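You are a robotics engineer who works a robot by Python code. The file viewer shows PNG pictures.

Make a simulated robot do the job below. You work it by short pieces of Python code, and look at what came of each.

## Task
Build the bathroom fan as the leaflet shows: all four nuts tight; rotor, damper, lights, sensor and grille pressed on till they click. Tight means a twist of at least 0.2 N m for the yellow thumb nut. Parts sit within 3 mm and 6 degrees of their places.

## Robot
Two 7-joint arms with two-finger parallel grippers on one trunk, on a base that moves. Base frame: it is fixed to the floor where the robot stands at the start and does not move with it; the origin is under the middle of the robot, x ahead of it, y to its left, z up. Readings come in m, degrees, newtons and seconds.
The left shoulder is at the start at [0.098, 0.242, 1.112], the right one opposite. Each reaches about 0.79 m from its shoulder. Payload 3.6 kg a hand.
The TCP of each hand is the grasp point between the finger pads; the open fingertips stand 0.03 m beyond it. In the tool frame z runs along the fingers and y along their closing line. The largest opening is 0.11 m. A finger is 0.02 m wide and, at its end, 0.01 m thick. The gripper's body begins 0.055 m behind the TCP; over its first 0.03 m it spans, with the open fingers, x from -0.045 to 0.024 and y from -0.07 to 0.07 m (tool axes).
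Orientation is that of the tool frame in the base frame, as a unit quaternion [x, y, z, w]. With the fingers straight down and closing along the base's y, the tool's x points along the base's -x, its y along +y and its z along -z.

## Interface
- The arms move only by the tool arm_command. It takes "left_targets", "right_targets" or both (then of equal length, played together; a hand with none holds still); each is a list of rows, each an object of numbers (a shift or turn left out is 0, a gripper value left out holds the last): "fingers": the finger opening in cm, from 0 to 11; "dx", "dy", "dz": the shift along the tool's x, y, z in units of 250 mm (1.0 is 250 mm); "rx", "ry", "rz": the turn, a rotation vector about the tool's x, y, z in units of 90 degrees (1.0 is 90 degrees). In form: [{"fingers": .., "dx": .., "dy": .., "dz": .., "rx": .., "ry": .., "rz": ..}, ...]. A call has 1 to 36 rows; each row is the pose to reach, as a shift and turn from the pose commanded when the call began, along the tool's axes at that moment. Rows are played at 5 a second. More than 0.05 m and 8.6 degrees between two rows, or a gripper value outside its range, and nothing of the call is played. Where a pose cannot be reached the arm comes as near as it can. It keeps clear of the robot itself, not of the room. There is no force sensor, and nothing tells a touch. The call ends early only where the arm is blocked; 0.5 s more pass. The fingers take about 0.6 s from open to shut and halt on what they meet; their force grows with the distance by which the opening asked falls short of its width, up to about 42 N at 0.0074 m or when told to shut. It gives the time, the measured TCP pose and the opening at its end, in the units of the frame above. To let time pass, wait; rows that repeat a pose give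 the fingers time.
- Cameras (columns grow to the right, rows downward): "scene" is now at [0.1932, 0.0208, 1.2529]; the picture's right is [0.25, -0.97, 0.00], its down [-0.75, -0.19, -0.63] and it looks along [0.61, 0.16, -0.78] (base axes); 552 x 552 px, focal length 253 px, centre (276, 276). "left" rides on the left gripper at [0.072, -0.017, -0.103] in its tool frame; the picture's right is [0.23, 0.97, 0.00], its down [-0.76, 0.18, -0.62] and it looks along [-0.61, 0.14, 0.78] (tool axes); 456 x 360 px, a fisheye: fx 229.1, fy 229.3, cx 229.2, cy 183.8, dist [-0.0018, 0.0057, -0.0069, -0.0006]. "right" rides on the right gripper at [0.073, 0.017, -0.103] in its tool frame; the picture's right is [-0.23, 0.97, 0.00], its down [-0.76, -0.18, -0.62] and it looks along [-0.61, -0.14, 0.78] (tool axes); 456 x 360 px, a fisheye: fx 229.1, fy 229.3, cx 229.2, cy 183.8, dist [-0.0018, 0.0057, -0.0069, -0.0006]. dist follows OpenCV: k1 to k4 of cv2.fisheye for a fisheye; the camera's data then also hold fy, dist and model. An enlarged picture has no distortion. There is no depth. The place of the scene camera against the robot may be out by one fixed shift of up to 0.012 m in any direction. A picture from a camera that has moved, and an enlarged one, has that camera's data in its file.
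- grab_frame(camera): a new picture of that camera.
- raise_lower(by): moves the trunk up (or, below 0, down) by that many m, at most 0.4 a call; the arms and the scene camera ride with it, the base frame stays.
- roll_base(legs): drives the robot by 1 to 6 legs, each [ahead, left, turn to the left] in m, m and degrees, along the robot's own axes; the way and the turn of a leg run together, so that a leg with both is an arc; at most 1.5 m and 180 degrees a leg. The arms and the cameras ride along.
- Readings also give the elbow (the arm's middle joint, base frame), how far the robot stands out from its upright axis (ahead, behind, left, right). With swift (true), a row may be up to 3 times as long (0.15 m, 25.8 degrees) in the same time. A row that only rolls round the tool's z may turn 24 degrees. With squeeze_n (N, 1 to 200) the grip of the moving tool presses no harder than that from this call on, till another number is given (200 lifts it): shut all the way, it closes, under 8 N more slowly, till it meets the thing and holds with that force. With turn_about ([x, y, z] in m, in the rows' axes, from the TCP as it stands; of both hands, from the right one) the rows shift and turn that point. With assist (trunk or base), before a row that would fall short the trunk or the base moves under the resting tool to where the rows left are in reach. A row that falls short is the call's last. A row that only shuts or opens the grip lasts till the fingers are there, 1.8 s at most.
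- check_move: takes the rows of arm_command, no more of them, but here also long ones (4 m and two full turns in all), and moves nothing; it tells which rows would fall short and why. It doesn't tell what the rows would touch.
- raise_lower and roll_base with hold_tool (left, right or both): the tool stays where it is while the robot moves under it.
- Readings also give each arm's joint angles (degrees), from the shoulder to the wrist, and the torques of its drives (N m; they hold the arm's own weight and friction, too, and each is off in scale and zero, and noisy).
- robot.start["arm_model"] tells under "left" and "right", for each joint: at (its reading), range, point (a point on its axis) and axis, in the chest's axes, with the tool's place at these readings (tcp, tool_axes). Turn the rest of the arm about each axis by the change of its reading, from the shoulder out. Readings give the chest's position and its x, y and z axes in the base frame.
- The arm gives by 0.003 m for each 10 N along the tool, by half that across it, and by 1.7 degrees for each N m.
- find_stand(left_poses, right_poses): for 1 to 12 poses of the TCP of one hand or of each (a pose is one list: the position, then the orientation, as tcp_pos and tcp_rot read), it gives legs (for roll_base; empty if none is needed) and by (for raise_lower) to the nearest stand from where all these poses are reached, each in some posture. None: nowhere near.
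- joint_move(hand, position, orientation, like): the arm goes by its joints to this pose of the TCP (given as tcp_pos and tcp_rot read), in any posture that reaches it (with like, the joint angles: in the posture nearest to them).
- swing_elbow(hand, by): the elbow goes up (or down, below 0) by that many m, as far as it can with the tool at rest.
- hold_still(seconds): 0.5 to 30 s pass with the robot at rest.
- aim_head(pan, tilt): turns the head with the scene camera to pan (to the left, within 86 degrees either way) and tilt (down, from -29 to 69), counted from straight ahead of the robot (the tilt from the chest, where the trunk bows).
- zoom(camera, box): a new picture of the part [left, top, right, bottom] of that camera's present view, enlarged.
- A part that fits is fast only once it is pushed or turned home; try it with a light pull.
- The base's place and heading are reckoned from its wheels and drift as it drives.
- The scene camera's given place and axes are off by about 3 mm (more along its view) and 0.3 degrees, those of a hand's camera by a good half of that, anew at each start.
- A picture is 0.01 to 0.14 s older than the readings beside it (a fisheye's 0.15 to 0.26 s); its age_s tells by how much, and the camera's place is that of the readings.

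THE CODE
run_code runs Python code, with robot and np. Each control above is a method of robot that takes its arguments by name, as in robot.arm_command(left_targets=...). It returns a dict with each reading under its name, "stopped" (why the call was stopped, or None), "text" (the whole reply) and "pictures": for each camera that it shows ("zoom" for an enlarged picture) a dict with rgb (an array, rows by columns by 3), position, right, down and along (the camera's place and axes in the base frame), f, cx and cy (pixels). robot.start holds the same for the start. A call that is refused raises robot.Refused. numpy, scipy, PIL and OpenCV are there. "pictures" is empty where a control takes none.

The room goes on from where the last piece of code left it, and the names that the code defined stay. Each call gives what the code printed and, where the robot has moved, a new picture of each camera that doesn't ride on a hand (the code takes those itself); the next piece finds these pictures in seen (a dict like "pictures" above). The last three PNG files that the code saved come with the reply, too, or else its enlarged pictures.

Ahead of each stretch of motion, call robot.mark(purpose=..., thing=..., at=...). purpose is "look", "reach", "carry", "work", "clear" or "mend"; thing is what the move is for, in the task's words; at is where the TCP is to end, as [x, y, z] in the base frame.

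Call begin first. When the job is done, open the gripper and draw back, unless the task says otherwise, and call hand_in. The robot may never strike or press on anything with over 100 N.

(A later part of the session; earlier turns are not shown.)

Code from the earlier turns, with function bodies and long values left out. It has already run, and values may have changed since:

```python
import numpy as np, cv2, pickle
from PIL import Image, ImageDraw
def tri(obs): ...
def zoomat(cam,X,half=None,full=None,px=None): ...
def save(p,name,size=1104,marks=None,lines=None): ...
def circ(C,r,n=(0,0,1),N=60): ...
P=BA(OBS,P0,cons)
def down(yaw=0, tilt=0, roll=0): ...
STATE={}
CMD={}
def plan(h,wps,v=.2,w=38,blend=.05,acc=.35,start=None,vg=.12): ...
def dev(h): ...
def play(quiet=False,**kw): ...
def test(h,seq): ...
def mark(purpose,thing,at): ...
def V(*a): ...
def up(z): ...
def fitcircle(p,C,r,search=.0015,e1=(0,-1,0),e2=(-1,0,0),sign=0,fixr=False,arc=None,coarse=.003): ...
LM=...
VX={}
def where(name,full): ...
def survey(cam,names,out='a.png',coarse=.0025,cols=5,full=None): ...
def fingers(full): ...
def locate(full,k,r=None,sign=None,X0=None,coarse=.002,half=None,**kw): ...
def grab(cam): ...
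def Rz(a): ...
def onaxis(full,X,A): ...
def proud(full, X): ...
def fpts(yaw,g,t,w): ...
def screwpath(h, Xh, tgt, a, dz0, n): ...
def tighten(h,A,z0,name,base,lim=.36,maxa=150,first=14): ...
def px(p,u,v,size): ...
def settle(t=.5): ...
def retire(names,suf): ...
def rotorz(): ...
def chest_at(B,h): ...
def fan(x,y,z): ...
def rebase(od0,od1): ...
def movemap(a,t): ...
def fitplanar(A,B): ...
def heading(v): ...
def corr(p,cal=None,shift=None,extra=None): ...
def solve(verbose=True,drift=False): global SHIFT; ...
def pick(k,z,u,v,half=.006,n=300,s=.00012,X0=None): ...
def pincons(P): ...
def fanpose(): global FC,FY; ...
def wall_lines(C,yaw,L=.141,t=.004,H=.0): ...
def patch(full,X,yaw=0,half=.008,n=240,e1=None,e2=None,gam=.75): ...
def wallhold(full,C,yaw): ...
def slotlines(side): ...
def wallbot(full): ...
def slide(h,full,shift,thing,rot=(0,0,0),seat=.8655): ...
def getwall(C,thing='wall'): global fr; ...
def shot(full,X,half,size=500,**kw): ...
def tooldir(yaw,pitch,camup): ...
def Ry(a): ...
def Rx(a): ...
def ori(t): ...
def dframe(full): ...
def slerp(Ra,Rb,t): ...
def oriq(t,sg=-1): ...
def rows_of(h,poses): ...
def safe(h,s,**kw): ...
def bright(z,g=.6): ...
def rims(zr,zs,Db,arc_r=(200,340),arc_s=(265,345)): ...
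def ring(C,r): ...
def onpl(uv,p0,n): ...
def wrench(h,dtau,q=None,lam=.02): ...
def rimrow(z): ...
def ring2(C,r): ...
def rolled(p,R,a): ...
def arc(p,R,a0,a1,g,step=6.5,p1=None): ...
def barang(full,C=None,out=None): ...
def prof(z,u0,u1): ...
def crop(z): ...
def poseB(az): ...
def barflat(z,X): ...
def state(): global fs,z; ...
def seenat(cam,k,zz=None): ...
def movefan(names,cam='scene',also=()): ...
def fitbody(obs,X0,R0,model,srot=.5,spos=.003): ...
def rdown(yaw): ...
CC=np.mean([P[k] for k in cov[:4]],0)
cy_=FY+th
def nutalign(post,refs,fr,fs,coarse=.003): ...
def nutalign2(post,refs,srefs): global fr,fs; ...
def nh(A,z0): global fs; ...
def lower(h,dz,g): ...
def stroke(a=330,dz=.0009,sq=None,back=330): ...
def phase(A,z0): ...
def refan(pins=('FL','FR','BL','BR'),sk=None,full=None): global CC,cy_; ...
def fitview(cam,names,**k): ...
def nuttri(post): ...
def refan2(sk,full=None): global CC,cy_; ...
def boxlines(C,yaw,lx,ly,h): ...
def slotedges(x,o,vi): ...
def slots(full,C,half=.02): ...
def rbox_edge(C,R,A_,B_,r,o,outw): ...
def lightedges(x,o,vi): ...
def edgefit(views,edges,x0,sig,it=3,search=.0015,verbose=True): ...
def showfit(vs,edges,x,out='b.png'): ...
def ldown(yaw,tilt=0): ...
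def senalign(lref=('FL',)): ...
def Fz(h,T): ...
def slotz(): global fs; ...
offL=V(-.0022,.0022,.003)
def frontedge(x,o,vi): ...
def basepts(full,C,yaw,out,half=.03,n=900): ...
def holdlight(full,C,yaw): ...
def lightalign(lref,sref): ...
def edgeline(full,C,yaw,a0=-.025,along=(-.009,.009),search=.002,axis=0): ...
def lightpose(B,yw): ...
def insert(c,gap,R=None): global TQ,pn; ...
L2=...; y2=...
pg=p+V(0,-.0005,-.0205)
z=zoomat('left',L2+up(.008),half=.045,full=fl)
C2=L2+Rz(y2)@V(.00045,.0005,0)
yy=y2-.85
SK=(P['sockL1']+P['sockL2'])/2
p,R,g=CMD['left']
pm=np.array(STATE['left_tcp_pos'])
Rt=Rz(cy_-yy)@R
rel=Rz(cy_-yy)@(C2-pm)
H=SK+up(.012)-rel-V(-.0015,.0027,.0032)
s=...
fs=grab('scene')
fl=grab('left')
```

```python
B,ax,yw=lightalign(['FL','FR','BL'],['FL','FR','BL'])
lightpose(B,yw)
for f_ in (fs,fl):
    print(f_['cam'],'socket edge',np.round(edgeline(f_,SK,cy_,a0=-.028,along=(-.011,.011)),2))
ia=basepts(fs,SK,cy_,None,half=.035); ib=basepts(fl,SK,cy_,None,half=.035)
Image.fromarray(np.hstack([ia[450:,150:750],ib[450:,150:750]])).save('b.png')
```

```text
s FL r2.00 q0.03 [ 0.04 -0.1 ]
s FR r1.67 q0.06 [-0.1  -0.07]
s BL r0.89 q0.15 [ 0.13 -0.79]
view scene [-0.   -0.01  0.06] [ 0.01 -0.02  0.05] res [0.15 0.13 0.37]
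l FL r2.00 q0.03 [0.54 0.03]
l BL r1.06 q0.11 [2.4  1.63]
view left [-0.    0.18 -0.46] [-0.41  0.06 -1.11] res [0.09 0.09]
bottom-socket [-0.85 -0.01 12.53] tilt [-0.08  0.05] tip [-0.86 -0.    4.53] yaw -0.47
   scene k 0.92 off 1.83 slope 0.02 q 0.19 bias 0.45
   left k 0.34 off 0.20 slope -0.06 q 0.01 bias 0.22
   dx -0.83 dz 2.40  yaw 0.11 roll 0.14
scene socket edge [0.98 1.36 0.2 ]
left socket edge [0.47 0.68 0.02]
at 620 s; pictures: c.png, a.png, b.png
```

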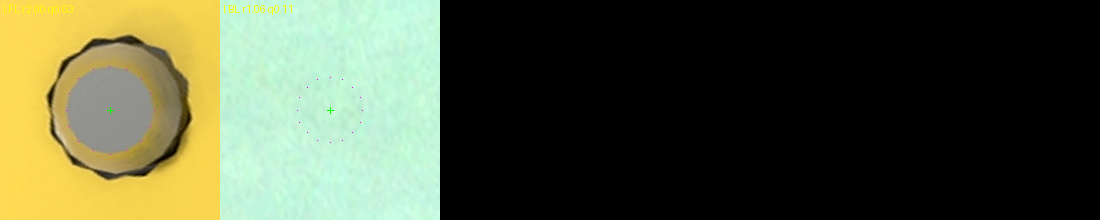

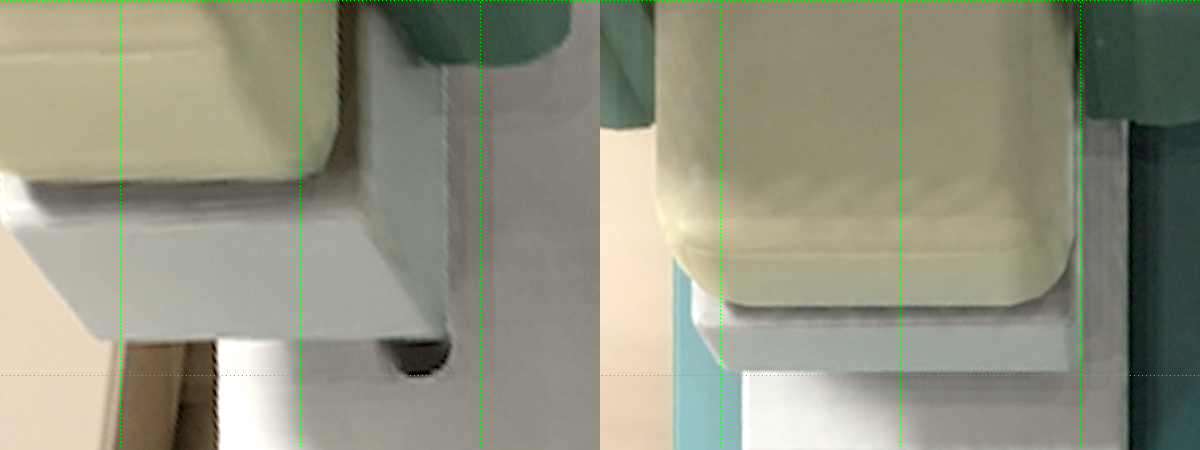

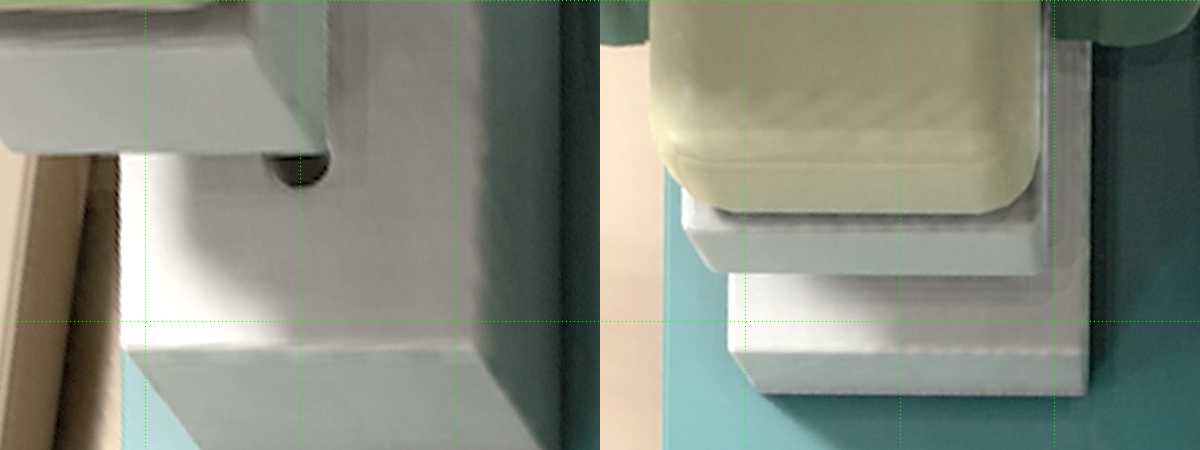

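```python
print([k for k in VX.keys()][-4:])
def light2():
    global fs,fl
    survey('scene',['FL','FR'],out=None,full=fs); fitview('scene',['FL','FR'],sr=.03,st=.0003)
    survey('left',['FL'],out=None,full=fl,coarse=.003); fitview('left',['FL'])
    B=where('bot',fl); ax=(where('botd',fl)-B)/.03; dx=where('botx',fl)-B; yw=np.degrees(np.arctan2(dx[1],dx[0]))
    print('bottom-socket',np.round((B-SK)*1000,2),'tilt',np.round(np.degrees(ax[:2]),2),'yaw %.2f'%(yw-cy_))
    for f_ in (fs,fl):
        d=Rz(-yw)@(B-corr(f_)['position'])
        print(f_['cam'],'kx %.2f ky- %.2f ky+ %.2f'%((d[0]-.025)/-d[2],(d[1]-.012)/-d[2],(d[1]+.012)/-d[2]))
        print('   socket near',np.round(edgeline(f_,SK,cy_,a0=-.028,along=(-.012,-.002) if f_ is fl else (.002,.012),search=.0015),2),
          'left',np.round(edgeline(f_,SK,cy_,a0=.014,along=(-.027,-.023),axis=1,search=.0015),2),'right',np.round(edgeline(f_,SK,cy_,a0=-.014,along=(-.026,-.008),axis=1,search=.0015),2))
        print('   light near',np.round(edgeline(f_,B,yw,along=(.004,.010) if f_ is fs else (-.009,.009),search=.003),2),'right',np.round(edgeline(f_,B,yw,a0=-.012,along=(-.023,-.010),axis=1,search=.003),2))
    ia=basepts(fs,B,yw,None); ib=basepts(fl,B,yw,None)
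    Image.fromarray(np.hstack([ia[450:,150:750],ib[450:,150:750]])).save('a.png')
    ia=basepts(fs,SK,cy_,None,half=.035); ib=basepts(fl,SK,cy_,None,half=.035)
    Image.fromarray(np.hstack([ia[450:,150:750],ib[450:,150:750]])).save('b.png')
    return B,ax,yw
B,ax,yw=light2()
```

```text
[('scene', 384), ('left', 384), ('scene', 393), ('left', 393)]
s FL r2.00 q0.03 [-0.06  0.13]
s FR r1.65 q0.07 [-0.01  0.13]
view scene [-0.   -0.    0.01] [-0.01  0.04  0.05] res [0.04 0.04]
l FL r2.00 q0.04 [-0.01 -0.09]
view left [-0.    0.03  0.01] [-0.44 -0.02  0.02] res [0.01]
bottom-socket [-0.67  0.51 13.83] tilt [0.06 0.05] yaw 0.00
scene kx 0.93 ky- 0.61 ky+ 0.70
   socket near [ 1.23 -1.31  0.09] left [-0.27 -0.19  0.01] right [-0.35 -0.34  0.03]
   light near [0.84 0.59 0.03] right [ 0.64 -0.02  0.02]
left kx 0.34 ky- 0.04 ky+ 0.22
   socket near [ 0.99 -0.2   0.01] left [-0.06  0.21  0.  ] right [-0.42  0.01  0.  ]
   light near [ 0.24 -0.02  0.  ] right [-0.19 -0.06  0.05]
at 620 s; pictures: a.png, b.png
```

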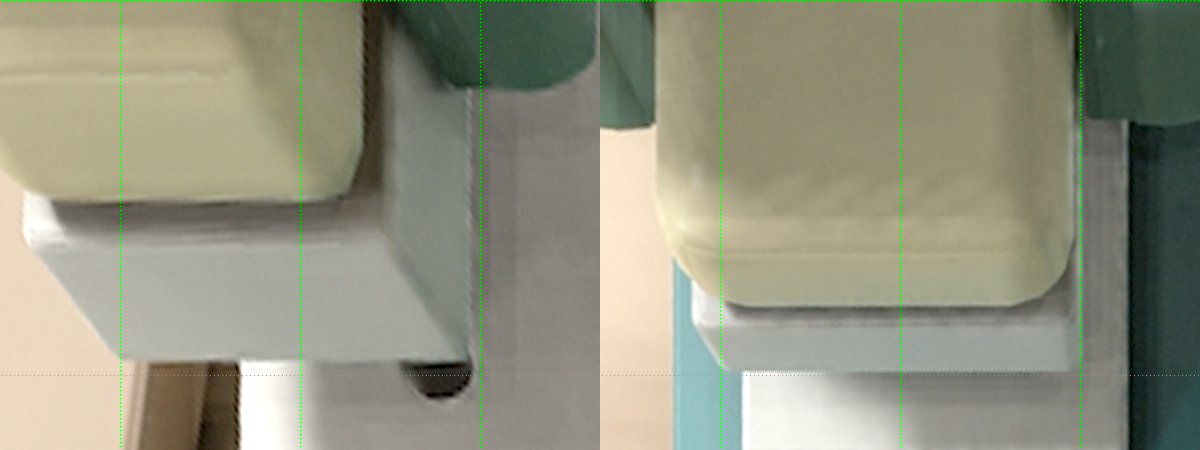

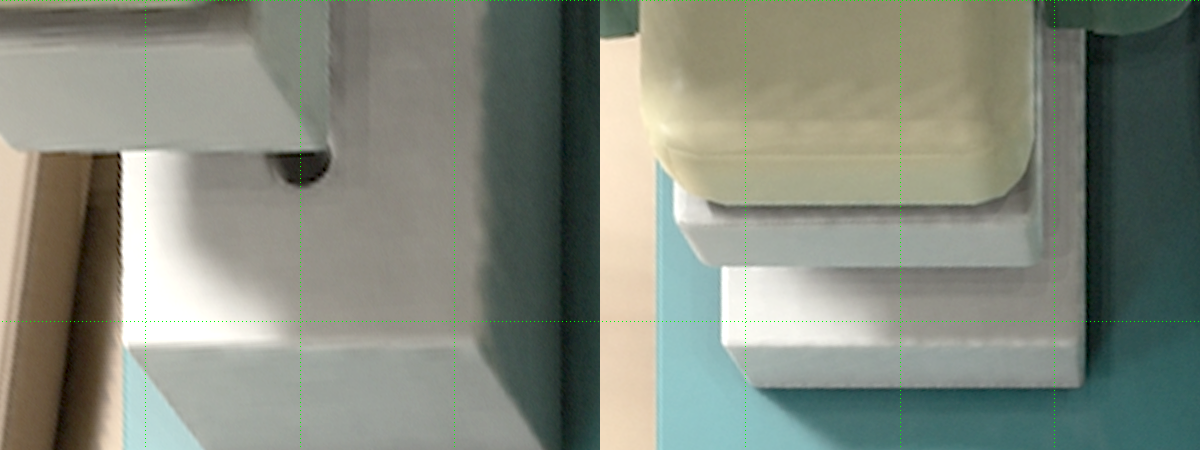

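```python
holdlight(fl,B+Rz(yw)@V(-.0002,-.00015,.0006),yw)
SK=SK+V(0,-.00025,0)
p,R,g=CMD['left']
c=V(.00087,-.0006,-.005)
mark('carry','lights',np.array(STATE['left_tcp_pos'])+c)
play(left=[(p+c*V(1,1,.5),R,0.),(p+c,R,0.)],quiet=True); settle(); print(dev('left'))
fs=grab('scene'); fl=grab('left'); B,ax,yw=light2()
```

```text
(array([-1.7275,  3.1493,  4.3056]), array([-0.1583, -0.2255,  0.0865]))
s FL r2.00 q0.03 [ 0.04 -0.04]
s FR r1.67 q0.06 [-0.12  0.01]
view scene [-0.   -0.    0.01] [ 0.   -0.01  0.06] res [0.05 0.06]
l FL r2.00 q0.03 [-0.   -0.54]
view left [ 0.03 -0.   -0.  ] [0.01 0.43 0.09] res [0.01]
bottom-socket [-0.17  0.09  8.52] tilt [0.07 0.19] yaw -0.00
scene kx 0.91 ky- 0.60 ky+ 0.69
   socket near [0.65 2.3  0.07] left [0.18 0.27 0.01] right [-0.1  -0.32  0.05]
   light near [ 0.56 -0.17  0.01] right [0.47 0.3  0.03]
left kx 0.34 ky- 0.05 ky+ 0.22
   socket near [ 0.95 -0.23  0.01] left [0.28 0.38 0.01] right [-0.15  0.    0.  ]
   light near [ 0.18 -0.01  0.  ] right [-2.51  0.03  0.  ]
at 621 s; pictures: scene, a.png, b.png
```

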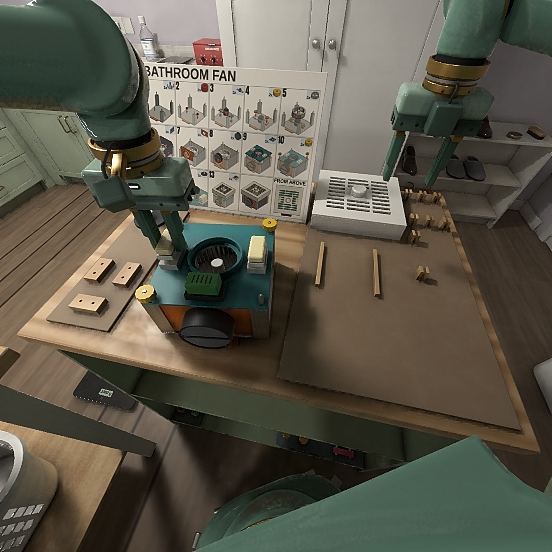

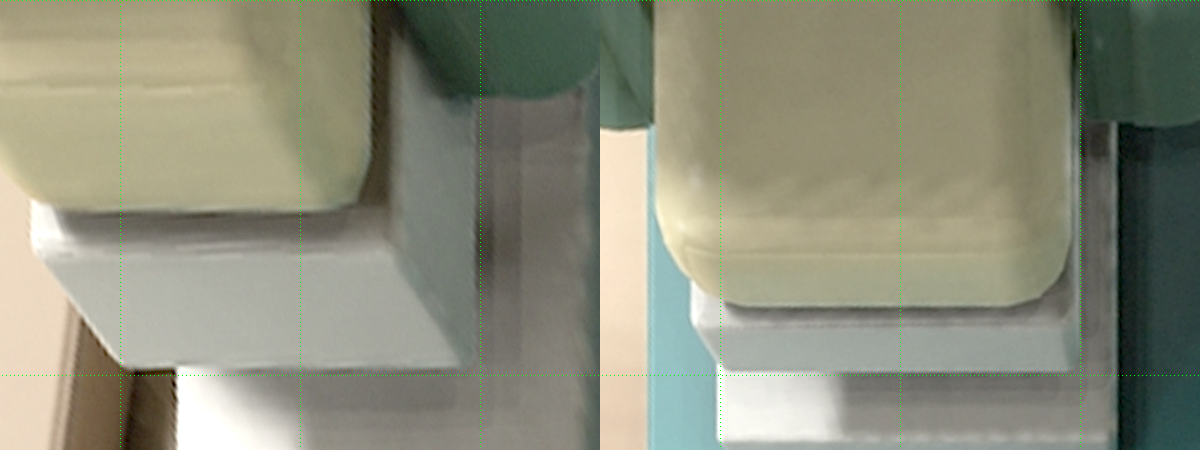

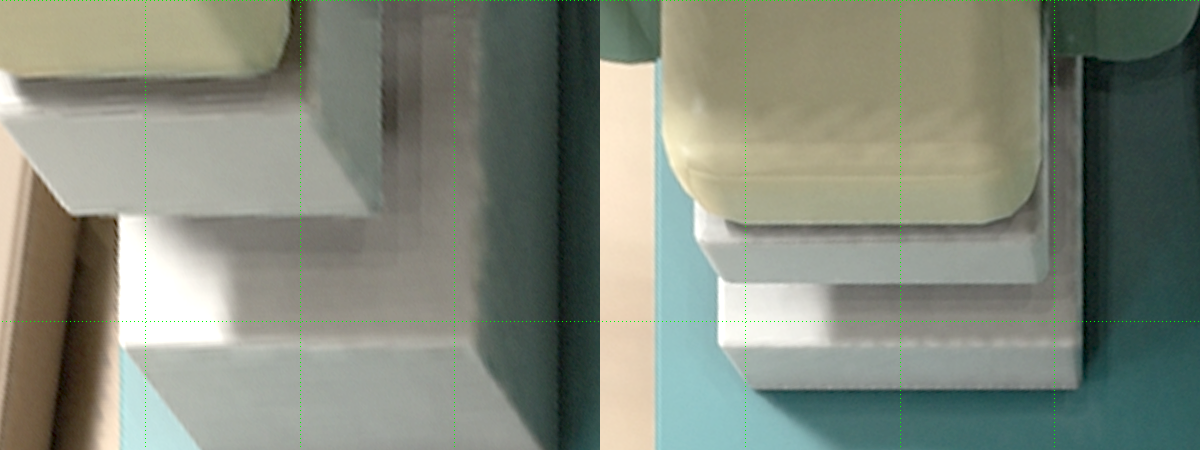

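```python
p,R,g=CMD['left']; TQ=np.array(STATE['left_joint torques']); z0=STATE['left_tcp_pos'][2]
pL=p+V(.0001,.0001,0)
mark('work','lights',np.array(STATE['left_tcp_pos'])-up(.0085))
play(left=[(pL-up(a),R,0.) for a in (.002,.0045,.007)],quiet=True)
print(dev('left')[0],Fz('left',TQ),(z0-STATE['left_tcp_pos'][2])*1000)
if z0-STATE['left_tcp_pos'][2]>.0022:
    play(left=[(pL-up(a),R,0.) for a in (.010,.013,.016)],quiet=True)
    print(dev('left')[0],Fz('left',TQ),(z0-STATE['left_tcp_pos'][2])*1000)
settle(); fs=grab('scene'); fl=grab('left'); B,ax,yw=light2()
```

```text
[-2.1275  3.4493  6.3056] [ 1.1  0.8 -7. ] 5.0000000000001155
[-2.0275  2.8493 10.6056] [  2.6  -3.4 -17.8] 9.700000000000042
s FL r2.00 q0.03 [ 0.04 -0.06]
s FR r1.49 q0.05 [0.11 0.04]
view scene [ 0.  0. -0.] [-0.09 -0.02  0.04] res [0.04 0.04]
l FL r2.00 q0.04 [-0.01 -0.15]
view left [ 0.01 -0.   -0.  ] [0.01 0.12 0.03] res [0.]
bottom-socket [ 0.28  0.26 -0.81] tilt [0.21 0.21] yaw -0.08
scene kx 0.89 ky- 0.58 ky+ 0.67
   socket near [ 1.41 -0.82  0.03] left [0.12 0.26 0.01] right [ 0.64 -0.08  0.04]
   light near [ 1.46 -1.52  0.02] right [0.73 0.05 0.  ]
left kx 0.34 ky- 0.05 ky+ 0.22
   socket near [ 0.61 -0.15  0.02] left [0.1 0.1 0. ] right [-0.01  0.09  0.01]
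   light near [ 0.24 -0.02  0.  ] right [0.02 0.25 0.02]
at 623 s; pictures: scene, a.png, b.png
```

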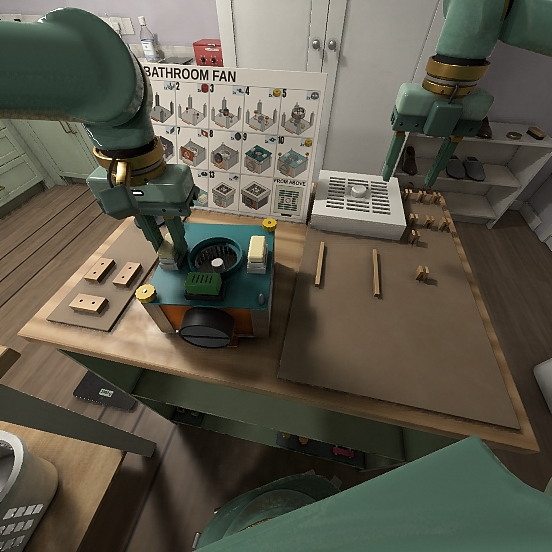

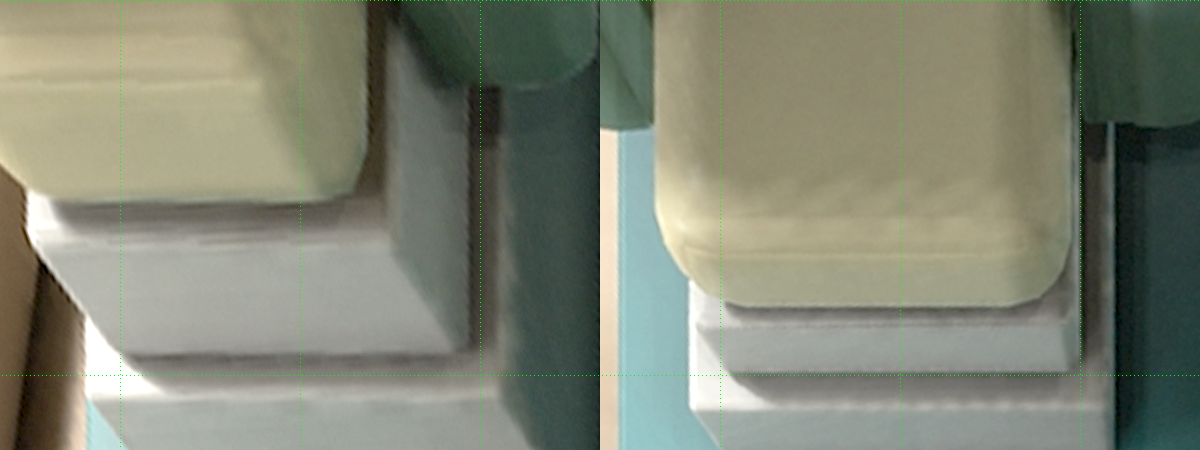

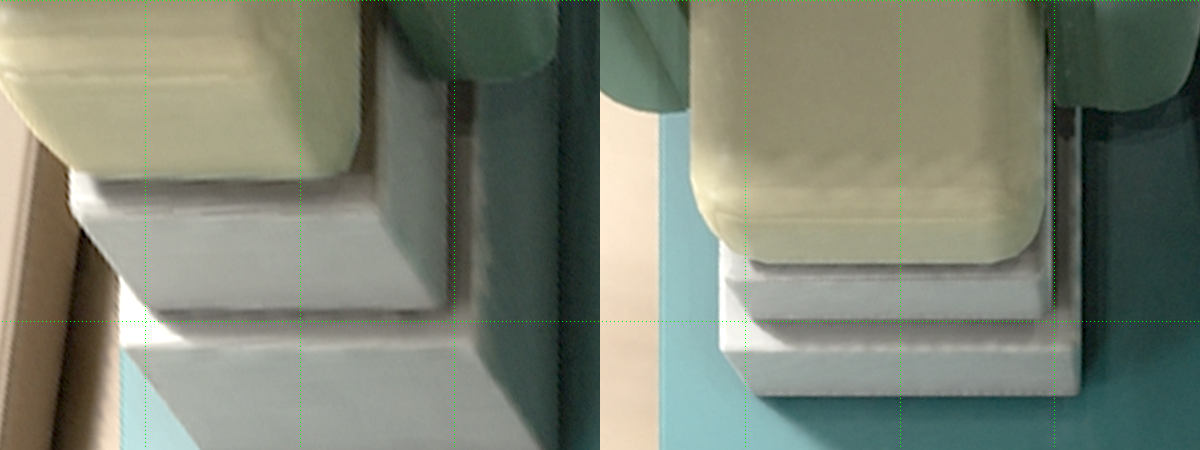

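```python
p,R,g=CMD['left']
mark('work','lights',np.array(STATE['left_tcp_pos'])-up(.0005))
play(left=[(p-up(a),R,0.) for a in (.003,.0055)],quiet=True)
print(dev('left')[0],Fz('left',TQ),(z0-STATE['left_tcp_pos'][2])*1000, STATE['left_tcp_pos'])
fs=grab('scene'); fl=grab('left'); B,ax,yw=light2()
```

```text
[-2.1275  2.8493 16.1056] [  0.7  -2.  -30.8] 9.700000000000042 [0.5604, 0.313, 0.998]
s FL r2.00 q0.03 [-0.04 -0.01]
s FR r1.44 q0.04 [0.1  0.04]
view scene [ 0.    0.   -0.01] [-0.04 -0.02 -0.  ] res [0.04 0.05]
l FL r2.00 q0.04 [-0.02 -0.2 ]
view left [ 0.01 -0.   -0.  ] [0.02 0.16 0.04] res [0.]
bottom-socket [ 0.28  0.27 -0.86] tilt [0.3  0.12] yaw -0.09
scene kx 0.89 ky- 0.58 ky+ 0.67
   socket near [ 1.49 -1.98  0.05] left [0.12 0.25 0.01] right [ 0.62 -0.1   0.02]
   light near [ 1.4  -1.08  0.02] right [0.76 0.12 0.02]
left kx 0.35 ky- 0.05 ky+ 0.22
   socket near [ 0.59 -0.16  0.01] left [0.13 0.1  0.  ] right [-0.06  0.    0.  ]
   light near [ 0.22 -0.24  0.01] right [0.02 0.25 0.03]
at 624 s; pictures: scene, a.png, b.png
```

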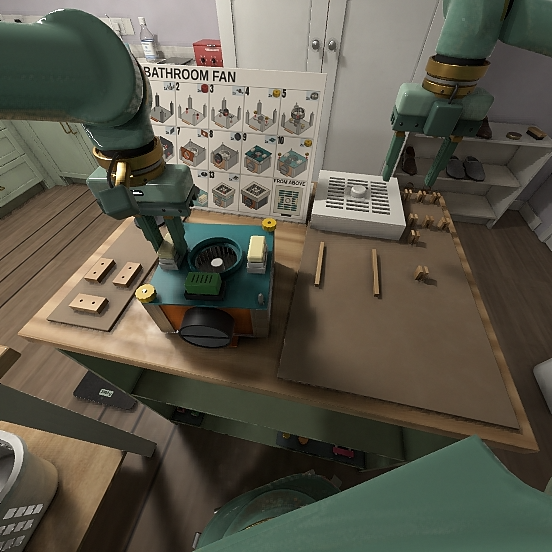

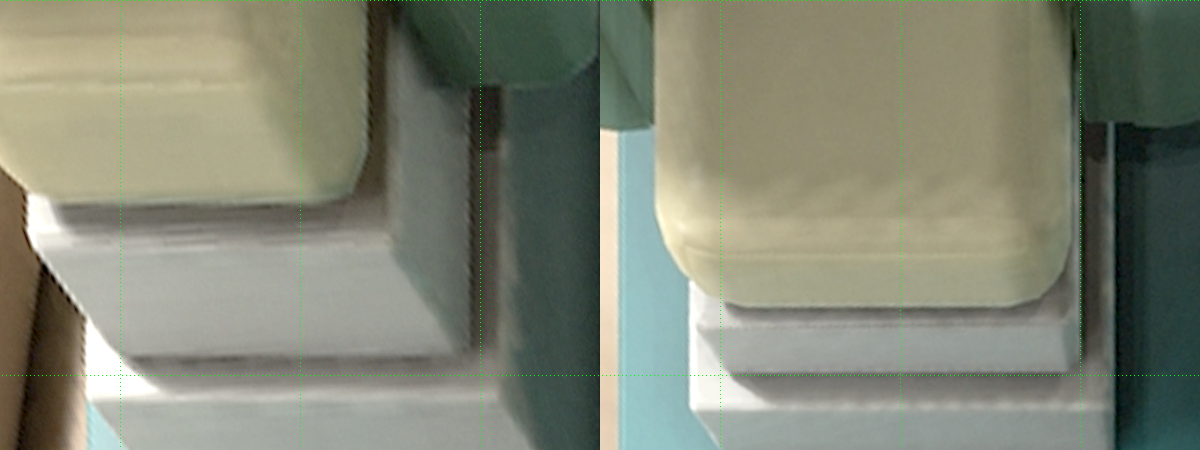

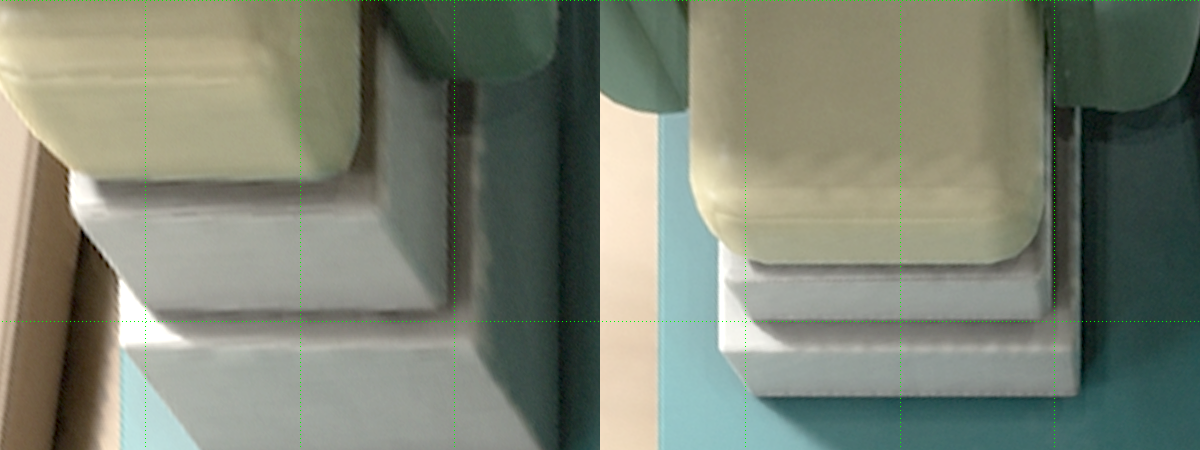

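```python
p,R,g=CMD['left']
pn=V(p[0],p[1],0.9982-0.0037)
mark('work','lights',V(0.5604,0.313,0.9985))
play(left=[(p+(pn-p)*a,R,0.) for a in (.35,.75,1.0)]+[(pn+up(.002),R,0.)],quiet=True)
settle(); print(dev('left'),Fz('left',TQ),STATE['left_tcp_pos'])
fs=grab('scene'); fl=grab('left'); B,ax,yw=light2()
```

```text
(array([-1.8275,  2.9493,  1.6   ]), array([-0.2734, -0.1106, -0.0274])) [5.2 1.1 5.8] [0.5607, 0.3131, 0.9981]
s FL r2.00 q0.03 [ 0.03 -0.01]
s FR r1.62 q0.09 [-0.06  0.01]
view scene [-0. -0.  0.] [-0.   -0.01  0.03] res [0.03 0.03]
l FL r2.00 q0.04 [-0.1 -0.1]
view left [ 0.01 -0.01 -0.  ] [0.09 0.08 0.01] res [0.]
bottom-socket [ 0.33  0.38 -0.61] tilt [0.06 0.  ] yaw -0.09
scene kx 0.88 ky- 0.58 ky+ 0.67
   socket near [ 1.52 -2.65  0.04] left [0.2  0.31 0.01] right [ 0.7  -0.07  0.02]
   light near [ 1.59 -1.07  0.02] right [ 0.72 -0.    0.  ]
left kx 0.34 ky- 0.04 ky+ 0.22
   socket near [ 0.67 -0.13  0.01] left [0.16 0.1  0.  ] right [0.07 0.04 0.  ]
   light near [ 0.22 -0.25  0.01] right [0.08 0.41 0.03]
at 625 s; pictures: scene, a.png, b.png
```

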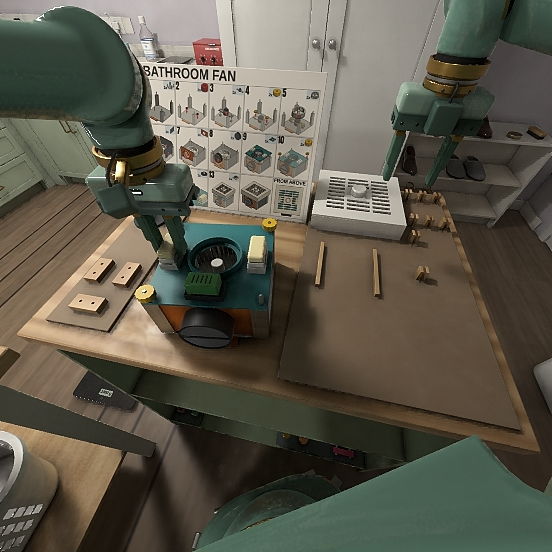

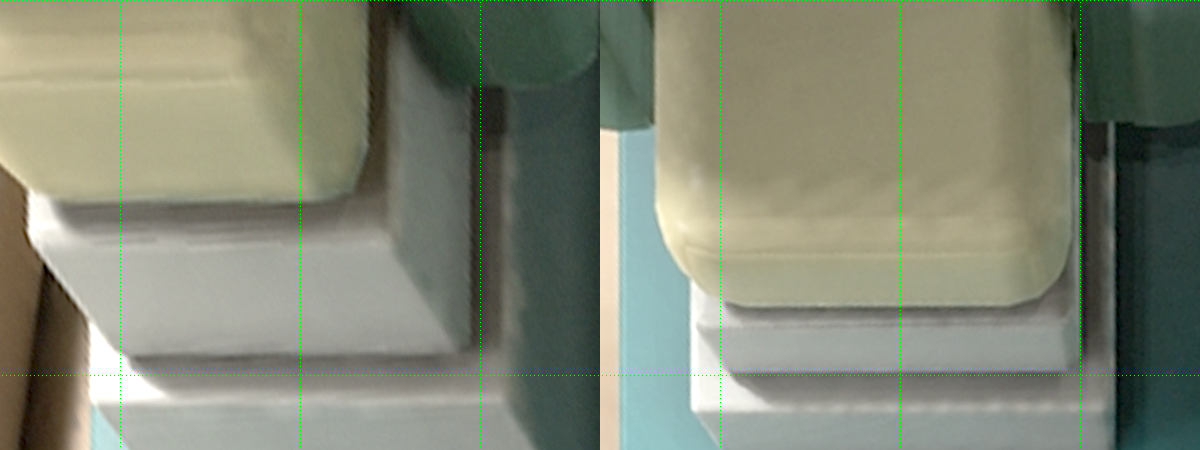

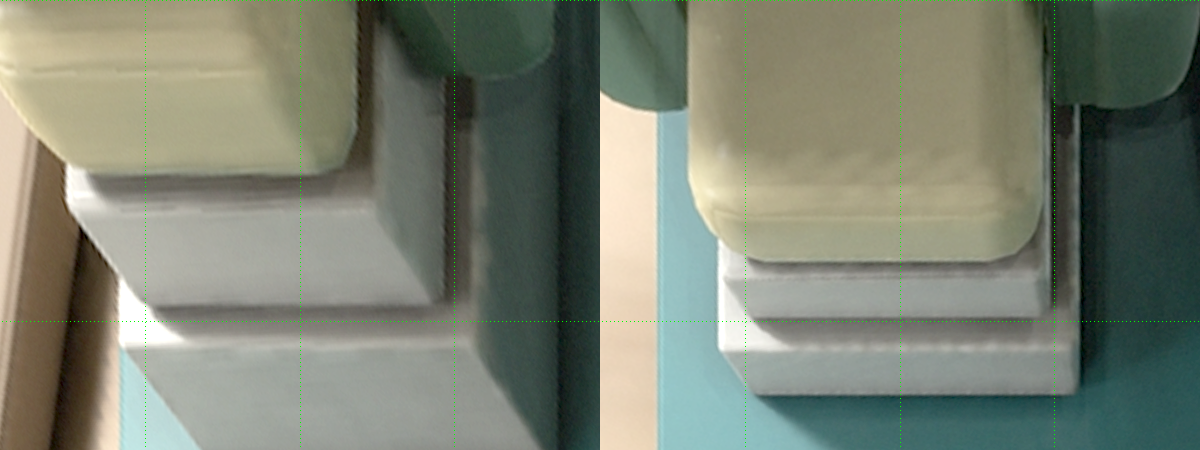

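```python
z=robot.zoom(camera='scene',box=[236,168,312,228])['pictures']['zoom']
Image.fromarray(z['rgb']).resize((1140,900),Image.LANCZOS).save('a.png')
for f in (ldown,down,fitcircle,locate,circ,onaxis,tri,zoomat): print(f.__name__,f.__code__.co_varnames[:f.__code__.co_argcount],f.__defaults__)
print(np.round(ldown(0,25),3)); print(LM.get('knob'))
```

```text
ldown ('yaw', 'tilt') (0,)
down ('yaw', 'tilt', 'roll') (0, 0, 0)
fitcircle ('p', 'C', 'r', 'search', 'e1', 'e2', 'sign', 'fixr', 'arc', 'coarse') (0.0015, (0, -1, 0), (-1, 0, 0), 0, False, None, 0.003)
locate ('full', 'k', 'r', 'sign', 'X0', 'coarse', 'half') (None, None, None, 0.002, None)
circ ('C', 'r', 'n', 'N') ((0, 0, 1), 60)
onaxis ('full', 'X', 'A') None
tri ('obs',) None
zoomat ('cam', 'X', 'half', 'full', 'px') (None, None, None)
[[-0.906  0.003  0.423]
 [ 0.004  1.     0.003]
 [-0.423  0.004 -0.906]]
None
at 625 s; pictures: a.png
```

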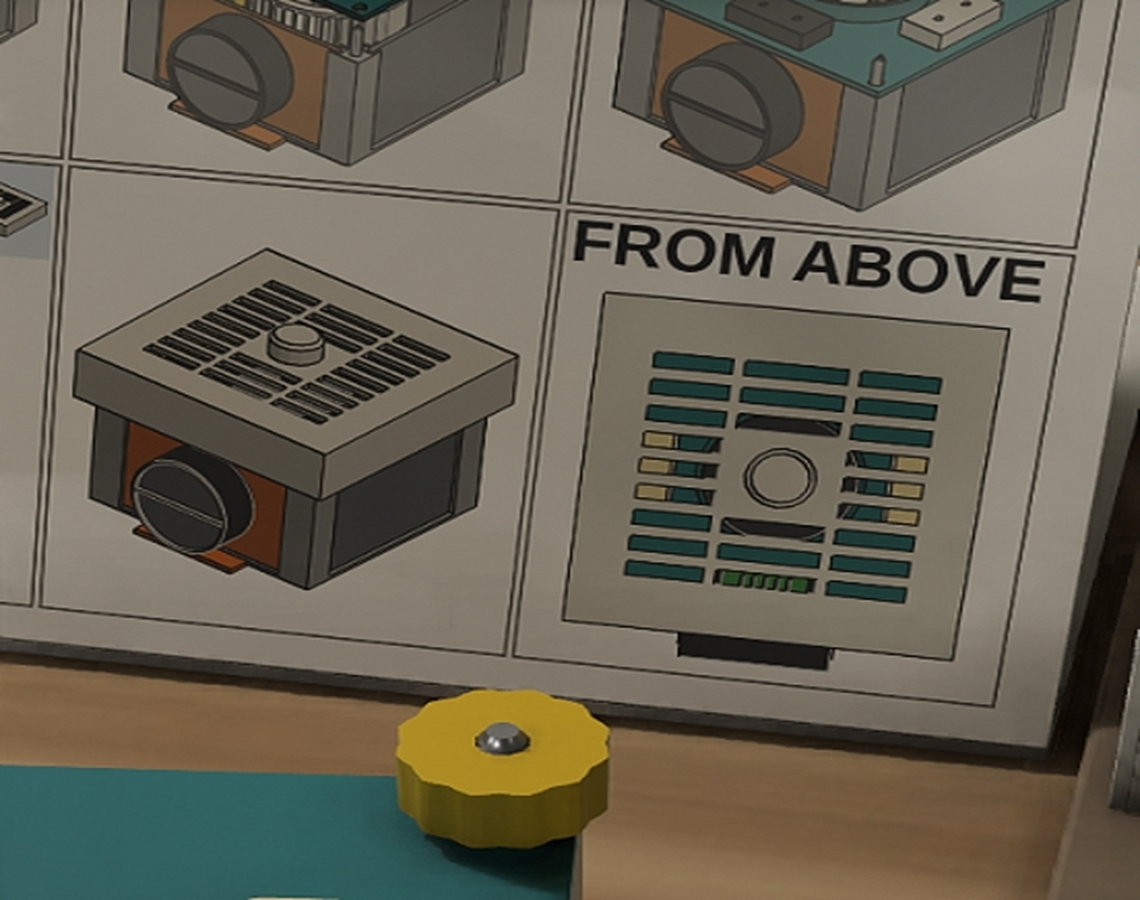

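```python
KN=P['knob'].copy()
for tilt in (15,20,25,30):
    Rd=ldown(8,tilt)
    Gd=V(KN[0],KN[1],0.8875)-Rd[:,2]*.022-offL
    p,R,g=CMD['left']
    s=plan('left',[(p+up(.04),R,.038),(V(.66,.41,1.02),slerp(R,Rd,.6),.04),(Gd-Rd[:,2]*.06,Rd,.04),(Gd,Rd,.04)],v=.2,blend=.03)
    print(tilt,Gd,len(s)); print(test('left',s))
```

```text
15 [0.7602 0.4539 0.9057] 12
left hand would fall short: row 11, 12 (row 11: the arm is stretched; short by 0.019 m and 0.0 degrees; the last pose is in reach with the trunk moved by -0.05 m; with assist the robot looks for a place from which the rows are in reach)
20 [0.7584 0.4536 0.9052] 12
every row is in reach
25 [0.7567 0.4534 0.9044] 12
every row is in reach
30 [0.755  0.4531 0.9035] 12
every row is in reach
at 625 s; pictures: scene
```

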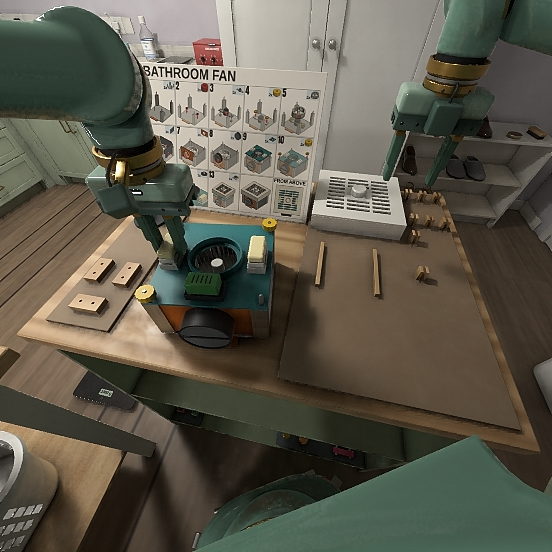

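```python
Rd=ldown(8,24)
Gd=V(KN[0],KN[1],0.8875)-Rd[:,2]*.022-offL
Rp=ldown(-5,24); Pp=V(CC[0],CC[1],.974)-Rp[:,2]*.022-offL
p,R,g=CMD['left']
s=plan('left',[(p+up(.04),R,.038),(Gd,Rd,.04),(Gd+up(.13),Rd,.04),(Pp+up(.05),Rp,0.),(Pp,Rp,0.)],v=.3,w=40,blend=.03)
r_=test('left',s); print(len(s),r_)
mark('clear','lights',p+up(.04))
play(left=[(p-up(.0015),R,.038)],quiet=True,squeeze_n=200)
p,R,g=CMD['left']
Hd=Gd-Rd[:,2]*.03
mark('reach','disc',Hd+offL)
s=plan('left',[(p+up(.045),R,.038),(V(.66,.41,1.025),slerp(R,Rd,.65),.04),(Gd-Rd[:,2]*.07,Rd,.04),(Hd,Rd,.04)],v=.2,blend=.03)
safe('left',s); settle(); print(dev('left'))
fs=grab('scene'); fl=grab('left')
save(zoomat('left',KN-up(.01),half=.06,full=fl),'a.png',800,marks=[KN])
save(zoomat('scene',KN-up(.01),half=.06,full=fs),'b.png',800,marks=[KN])
```

```text
18 every row is in reach
left t 628.8 tcp [0.7427 0.4538 0.9347] dev mm [-2.2  2.2  2.7] deg [-0.27  0.16  0.  ] gap 0.04 
    q [109.3, 12.5, -105.4, 51.9, 112.5, -72.6, 49.3] tq [20.31, 0.99, 5.46, -2.87, -0.13, 0.51, -0.02]
(array([-2.3262,  2.2532,  2.9077]), array([-0.3883, -0.0719,  0.0854]))
at 629 s; pictures: scene, a.png, b.png
```

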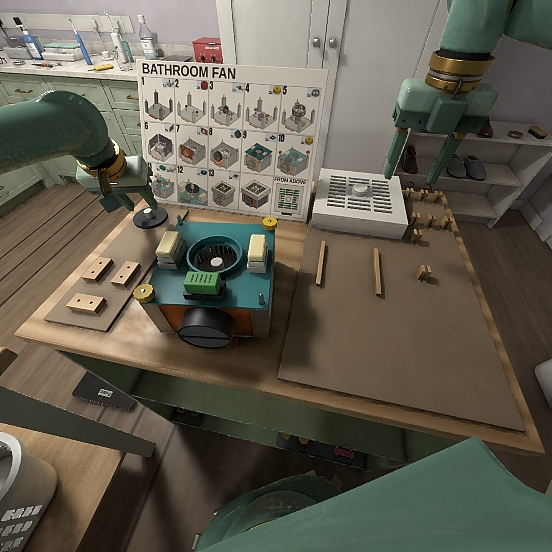

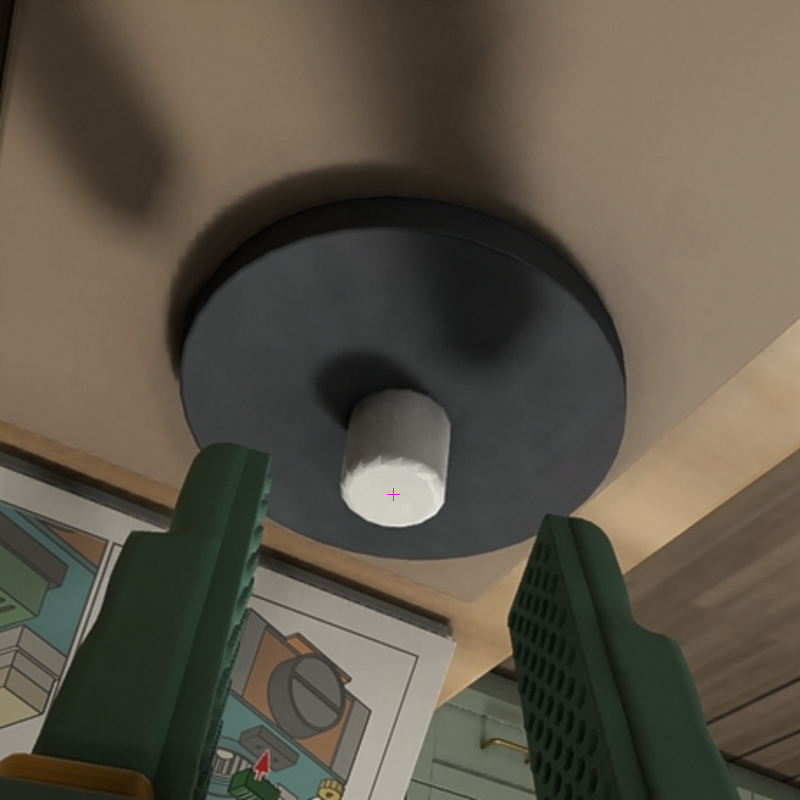

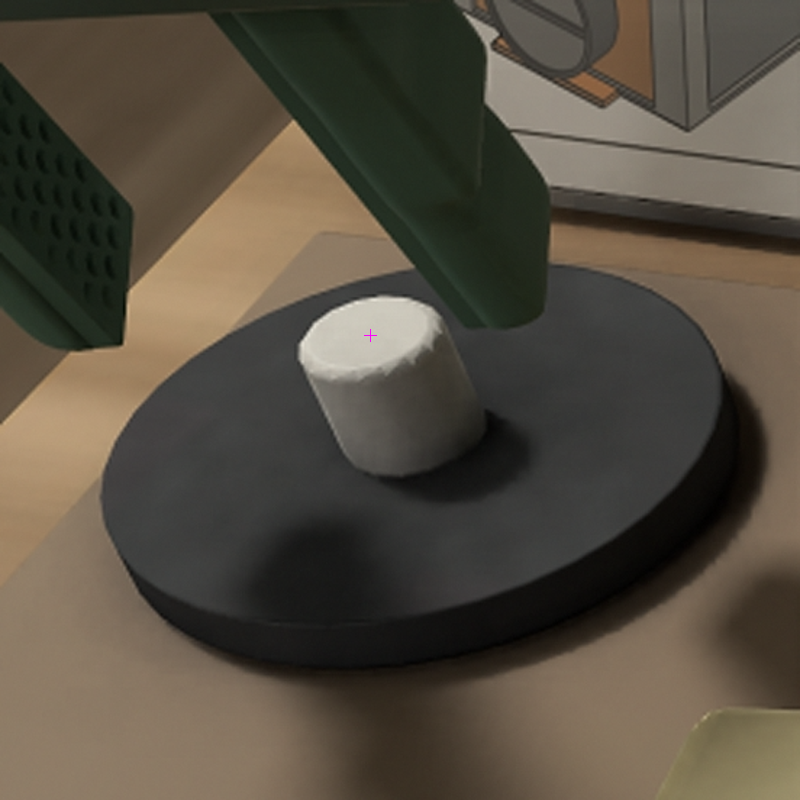

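```python
zl=zoomat('left',KN-up(.01),half=.06,full=fl); zs=zoomat('scene',KN-up(.01),half=.06,full=fs)
def discl(K,ht=.016,r=.039,th=.008,rk=.009): return [circ(K-up(ht),r),circ(K-up(ht+th),r),circ(K-up(ht),rk),circ(K-up(.001),rk)]
save(zl,'a.png',900,lines=discl(KN)); save(zs,'b.png',900,lines=discl(KN))
print(fingers(fl))
```

```text
[[array([0.743 , 0.4746, 0.9031]), array([0.7611, 0.4772, 0.9113]), array([0.7597, 0.4871, 0.9112]), array([0.7417, 0.4845, 0.9031]), array([0.743 , 0.4746, 0.9031])], [array([0.7485, 0.435 , 0.9032]), array([0.7666, 0.4375, 0.9114]), array([0.768 , 0.4276, 0.9114]), array([0.7499, 0.4251, 0.9032]), array([0.7485, 0.435 , 0.9032])]]
at 629 s; pictures: a.png, b.png
```

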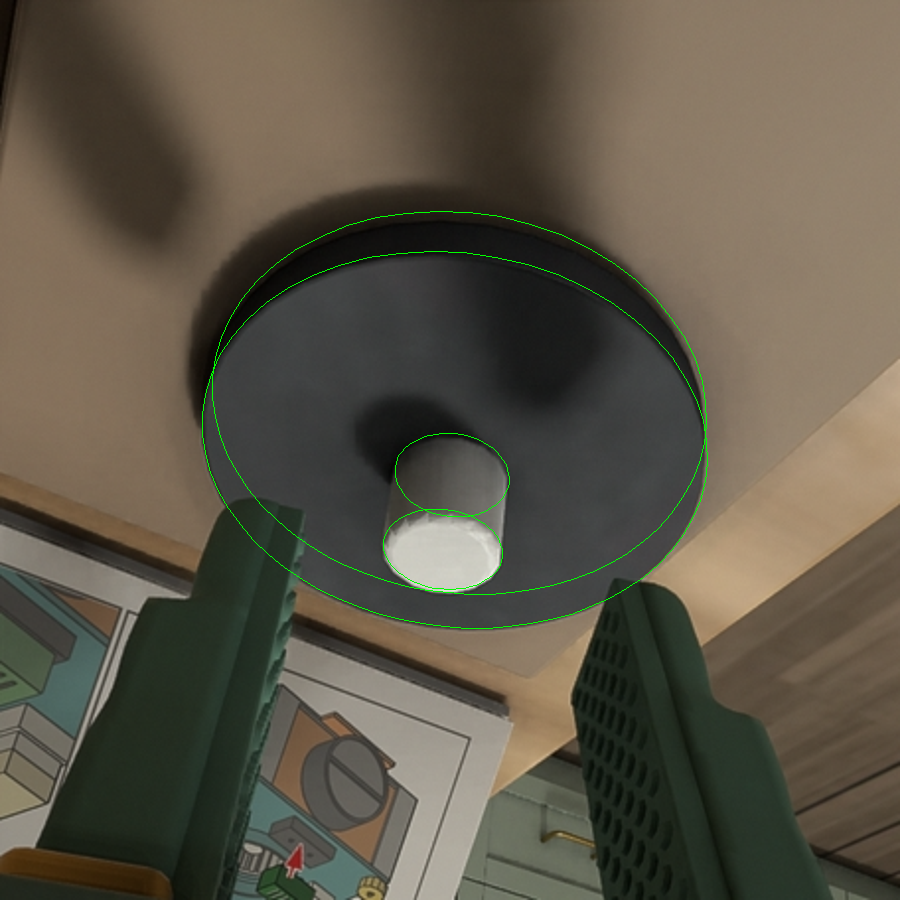

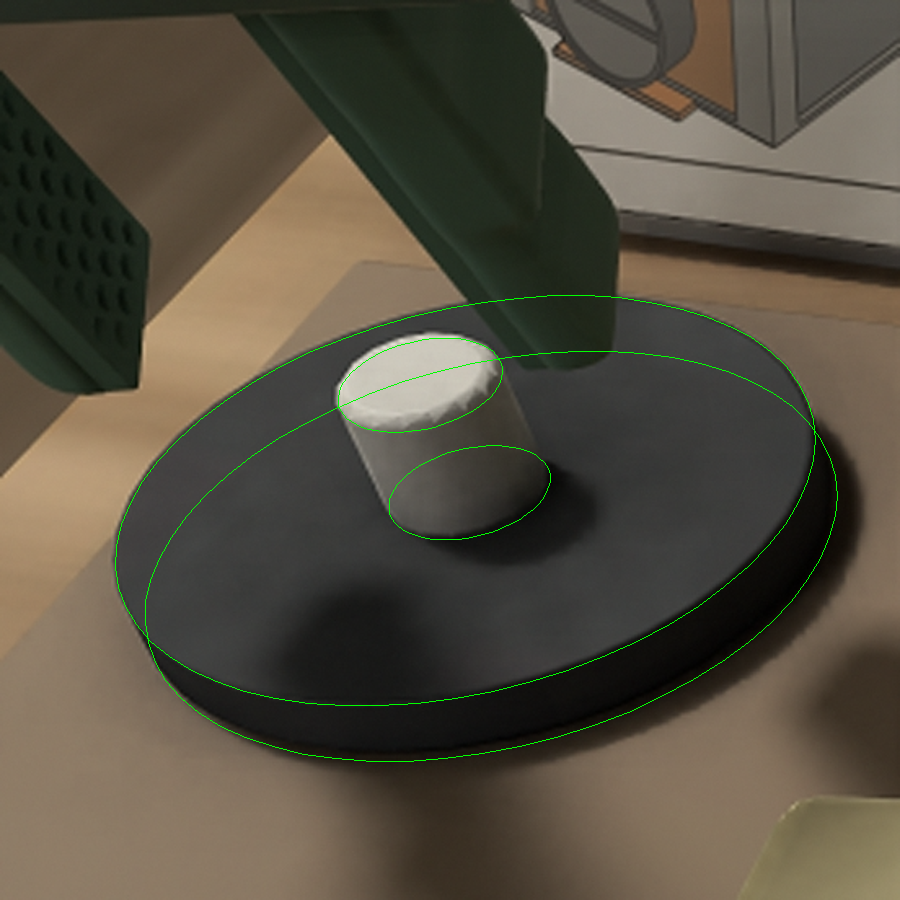

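```python
print(KN)
p,R,g=CMD['left']
F=fingers(fl); tipc=(np.mean(F[0][:2],0)+np.mean(F[1][:2],0))/2
want=V(KN[0],KN[1],0)+Rz(8)@V(.0048,0,0)+up(.8778+.0041)
pg=p+(want-tipc)+V(0,-.0004,-.0005); print(tipc,want,pg-p)
mark('reach','disc',pg+offL)
s=plan('left',[(pg,R,.030)],v=.08); safe('left',s); settle()
fl=grab('left'); F=fingers(fl); tipc=(np.mean(F[0][:2],0)+np.mean(F[1][:2],0))/2; print(tipc,Rz(-8)@(tipc-want)*1000)
save(zoomat('left',KN-up(.01),half=.06,full=fl),'a.png',900,lines=discl(KN,th=.007))
```

```text
[0.7637 0.4569 0.8916]
[0.7548 0.4561 0.9072] [0.7684 0.4576 0.8819] [ 0.0136  0.0011 -0.0258]
left t 630.7 tcp [0.7576 0.4566 0.9085] dev mm [-0.9  3.8  2.3] deg [-0.36 -0.07 -0.03] gap 0.0301 
    q [105.2, 8.5, -104.1, 43.2, 111.6, -70.7, 44.1] tq [20.74, 1.12, 4.92, -2.52, -0.07, 0.45, -0.05]
[0.7696 0.4577 0.8813] [ 1.2033 -0.0442 -0.6258]
at 631 s; pictures: scene, a.png
```

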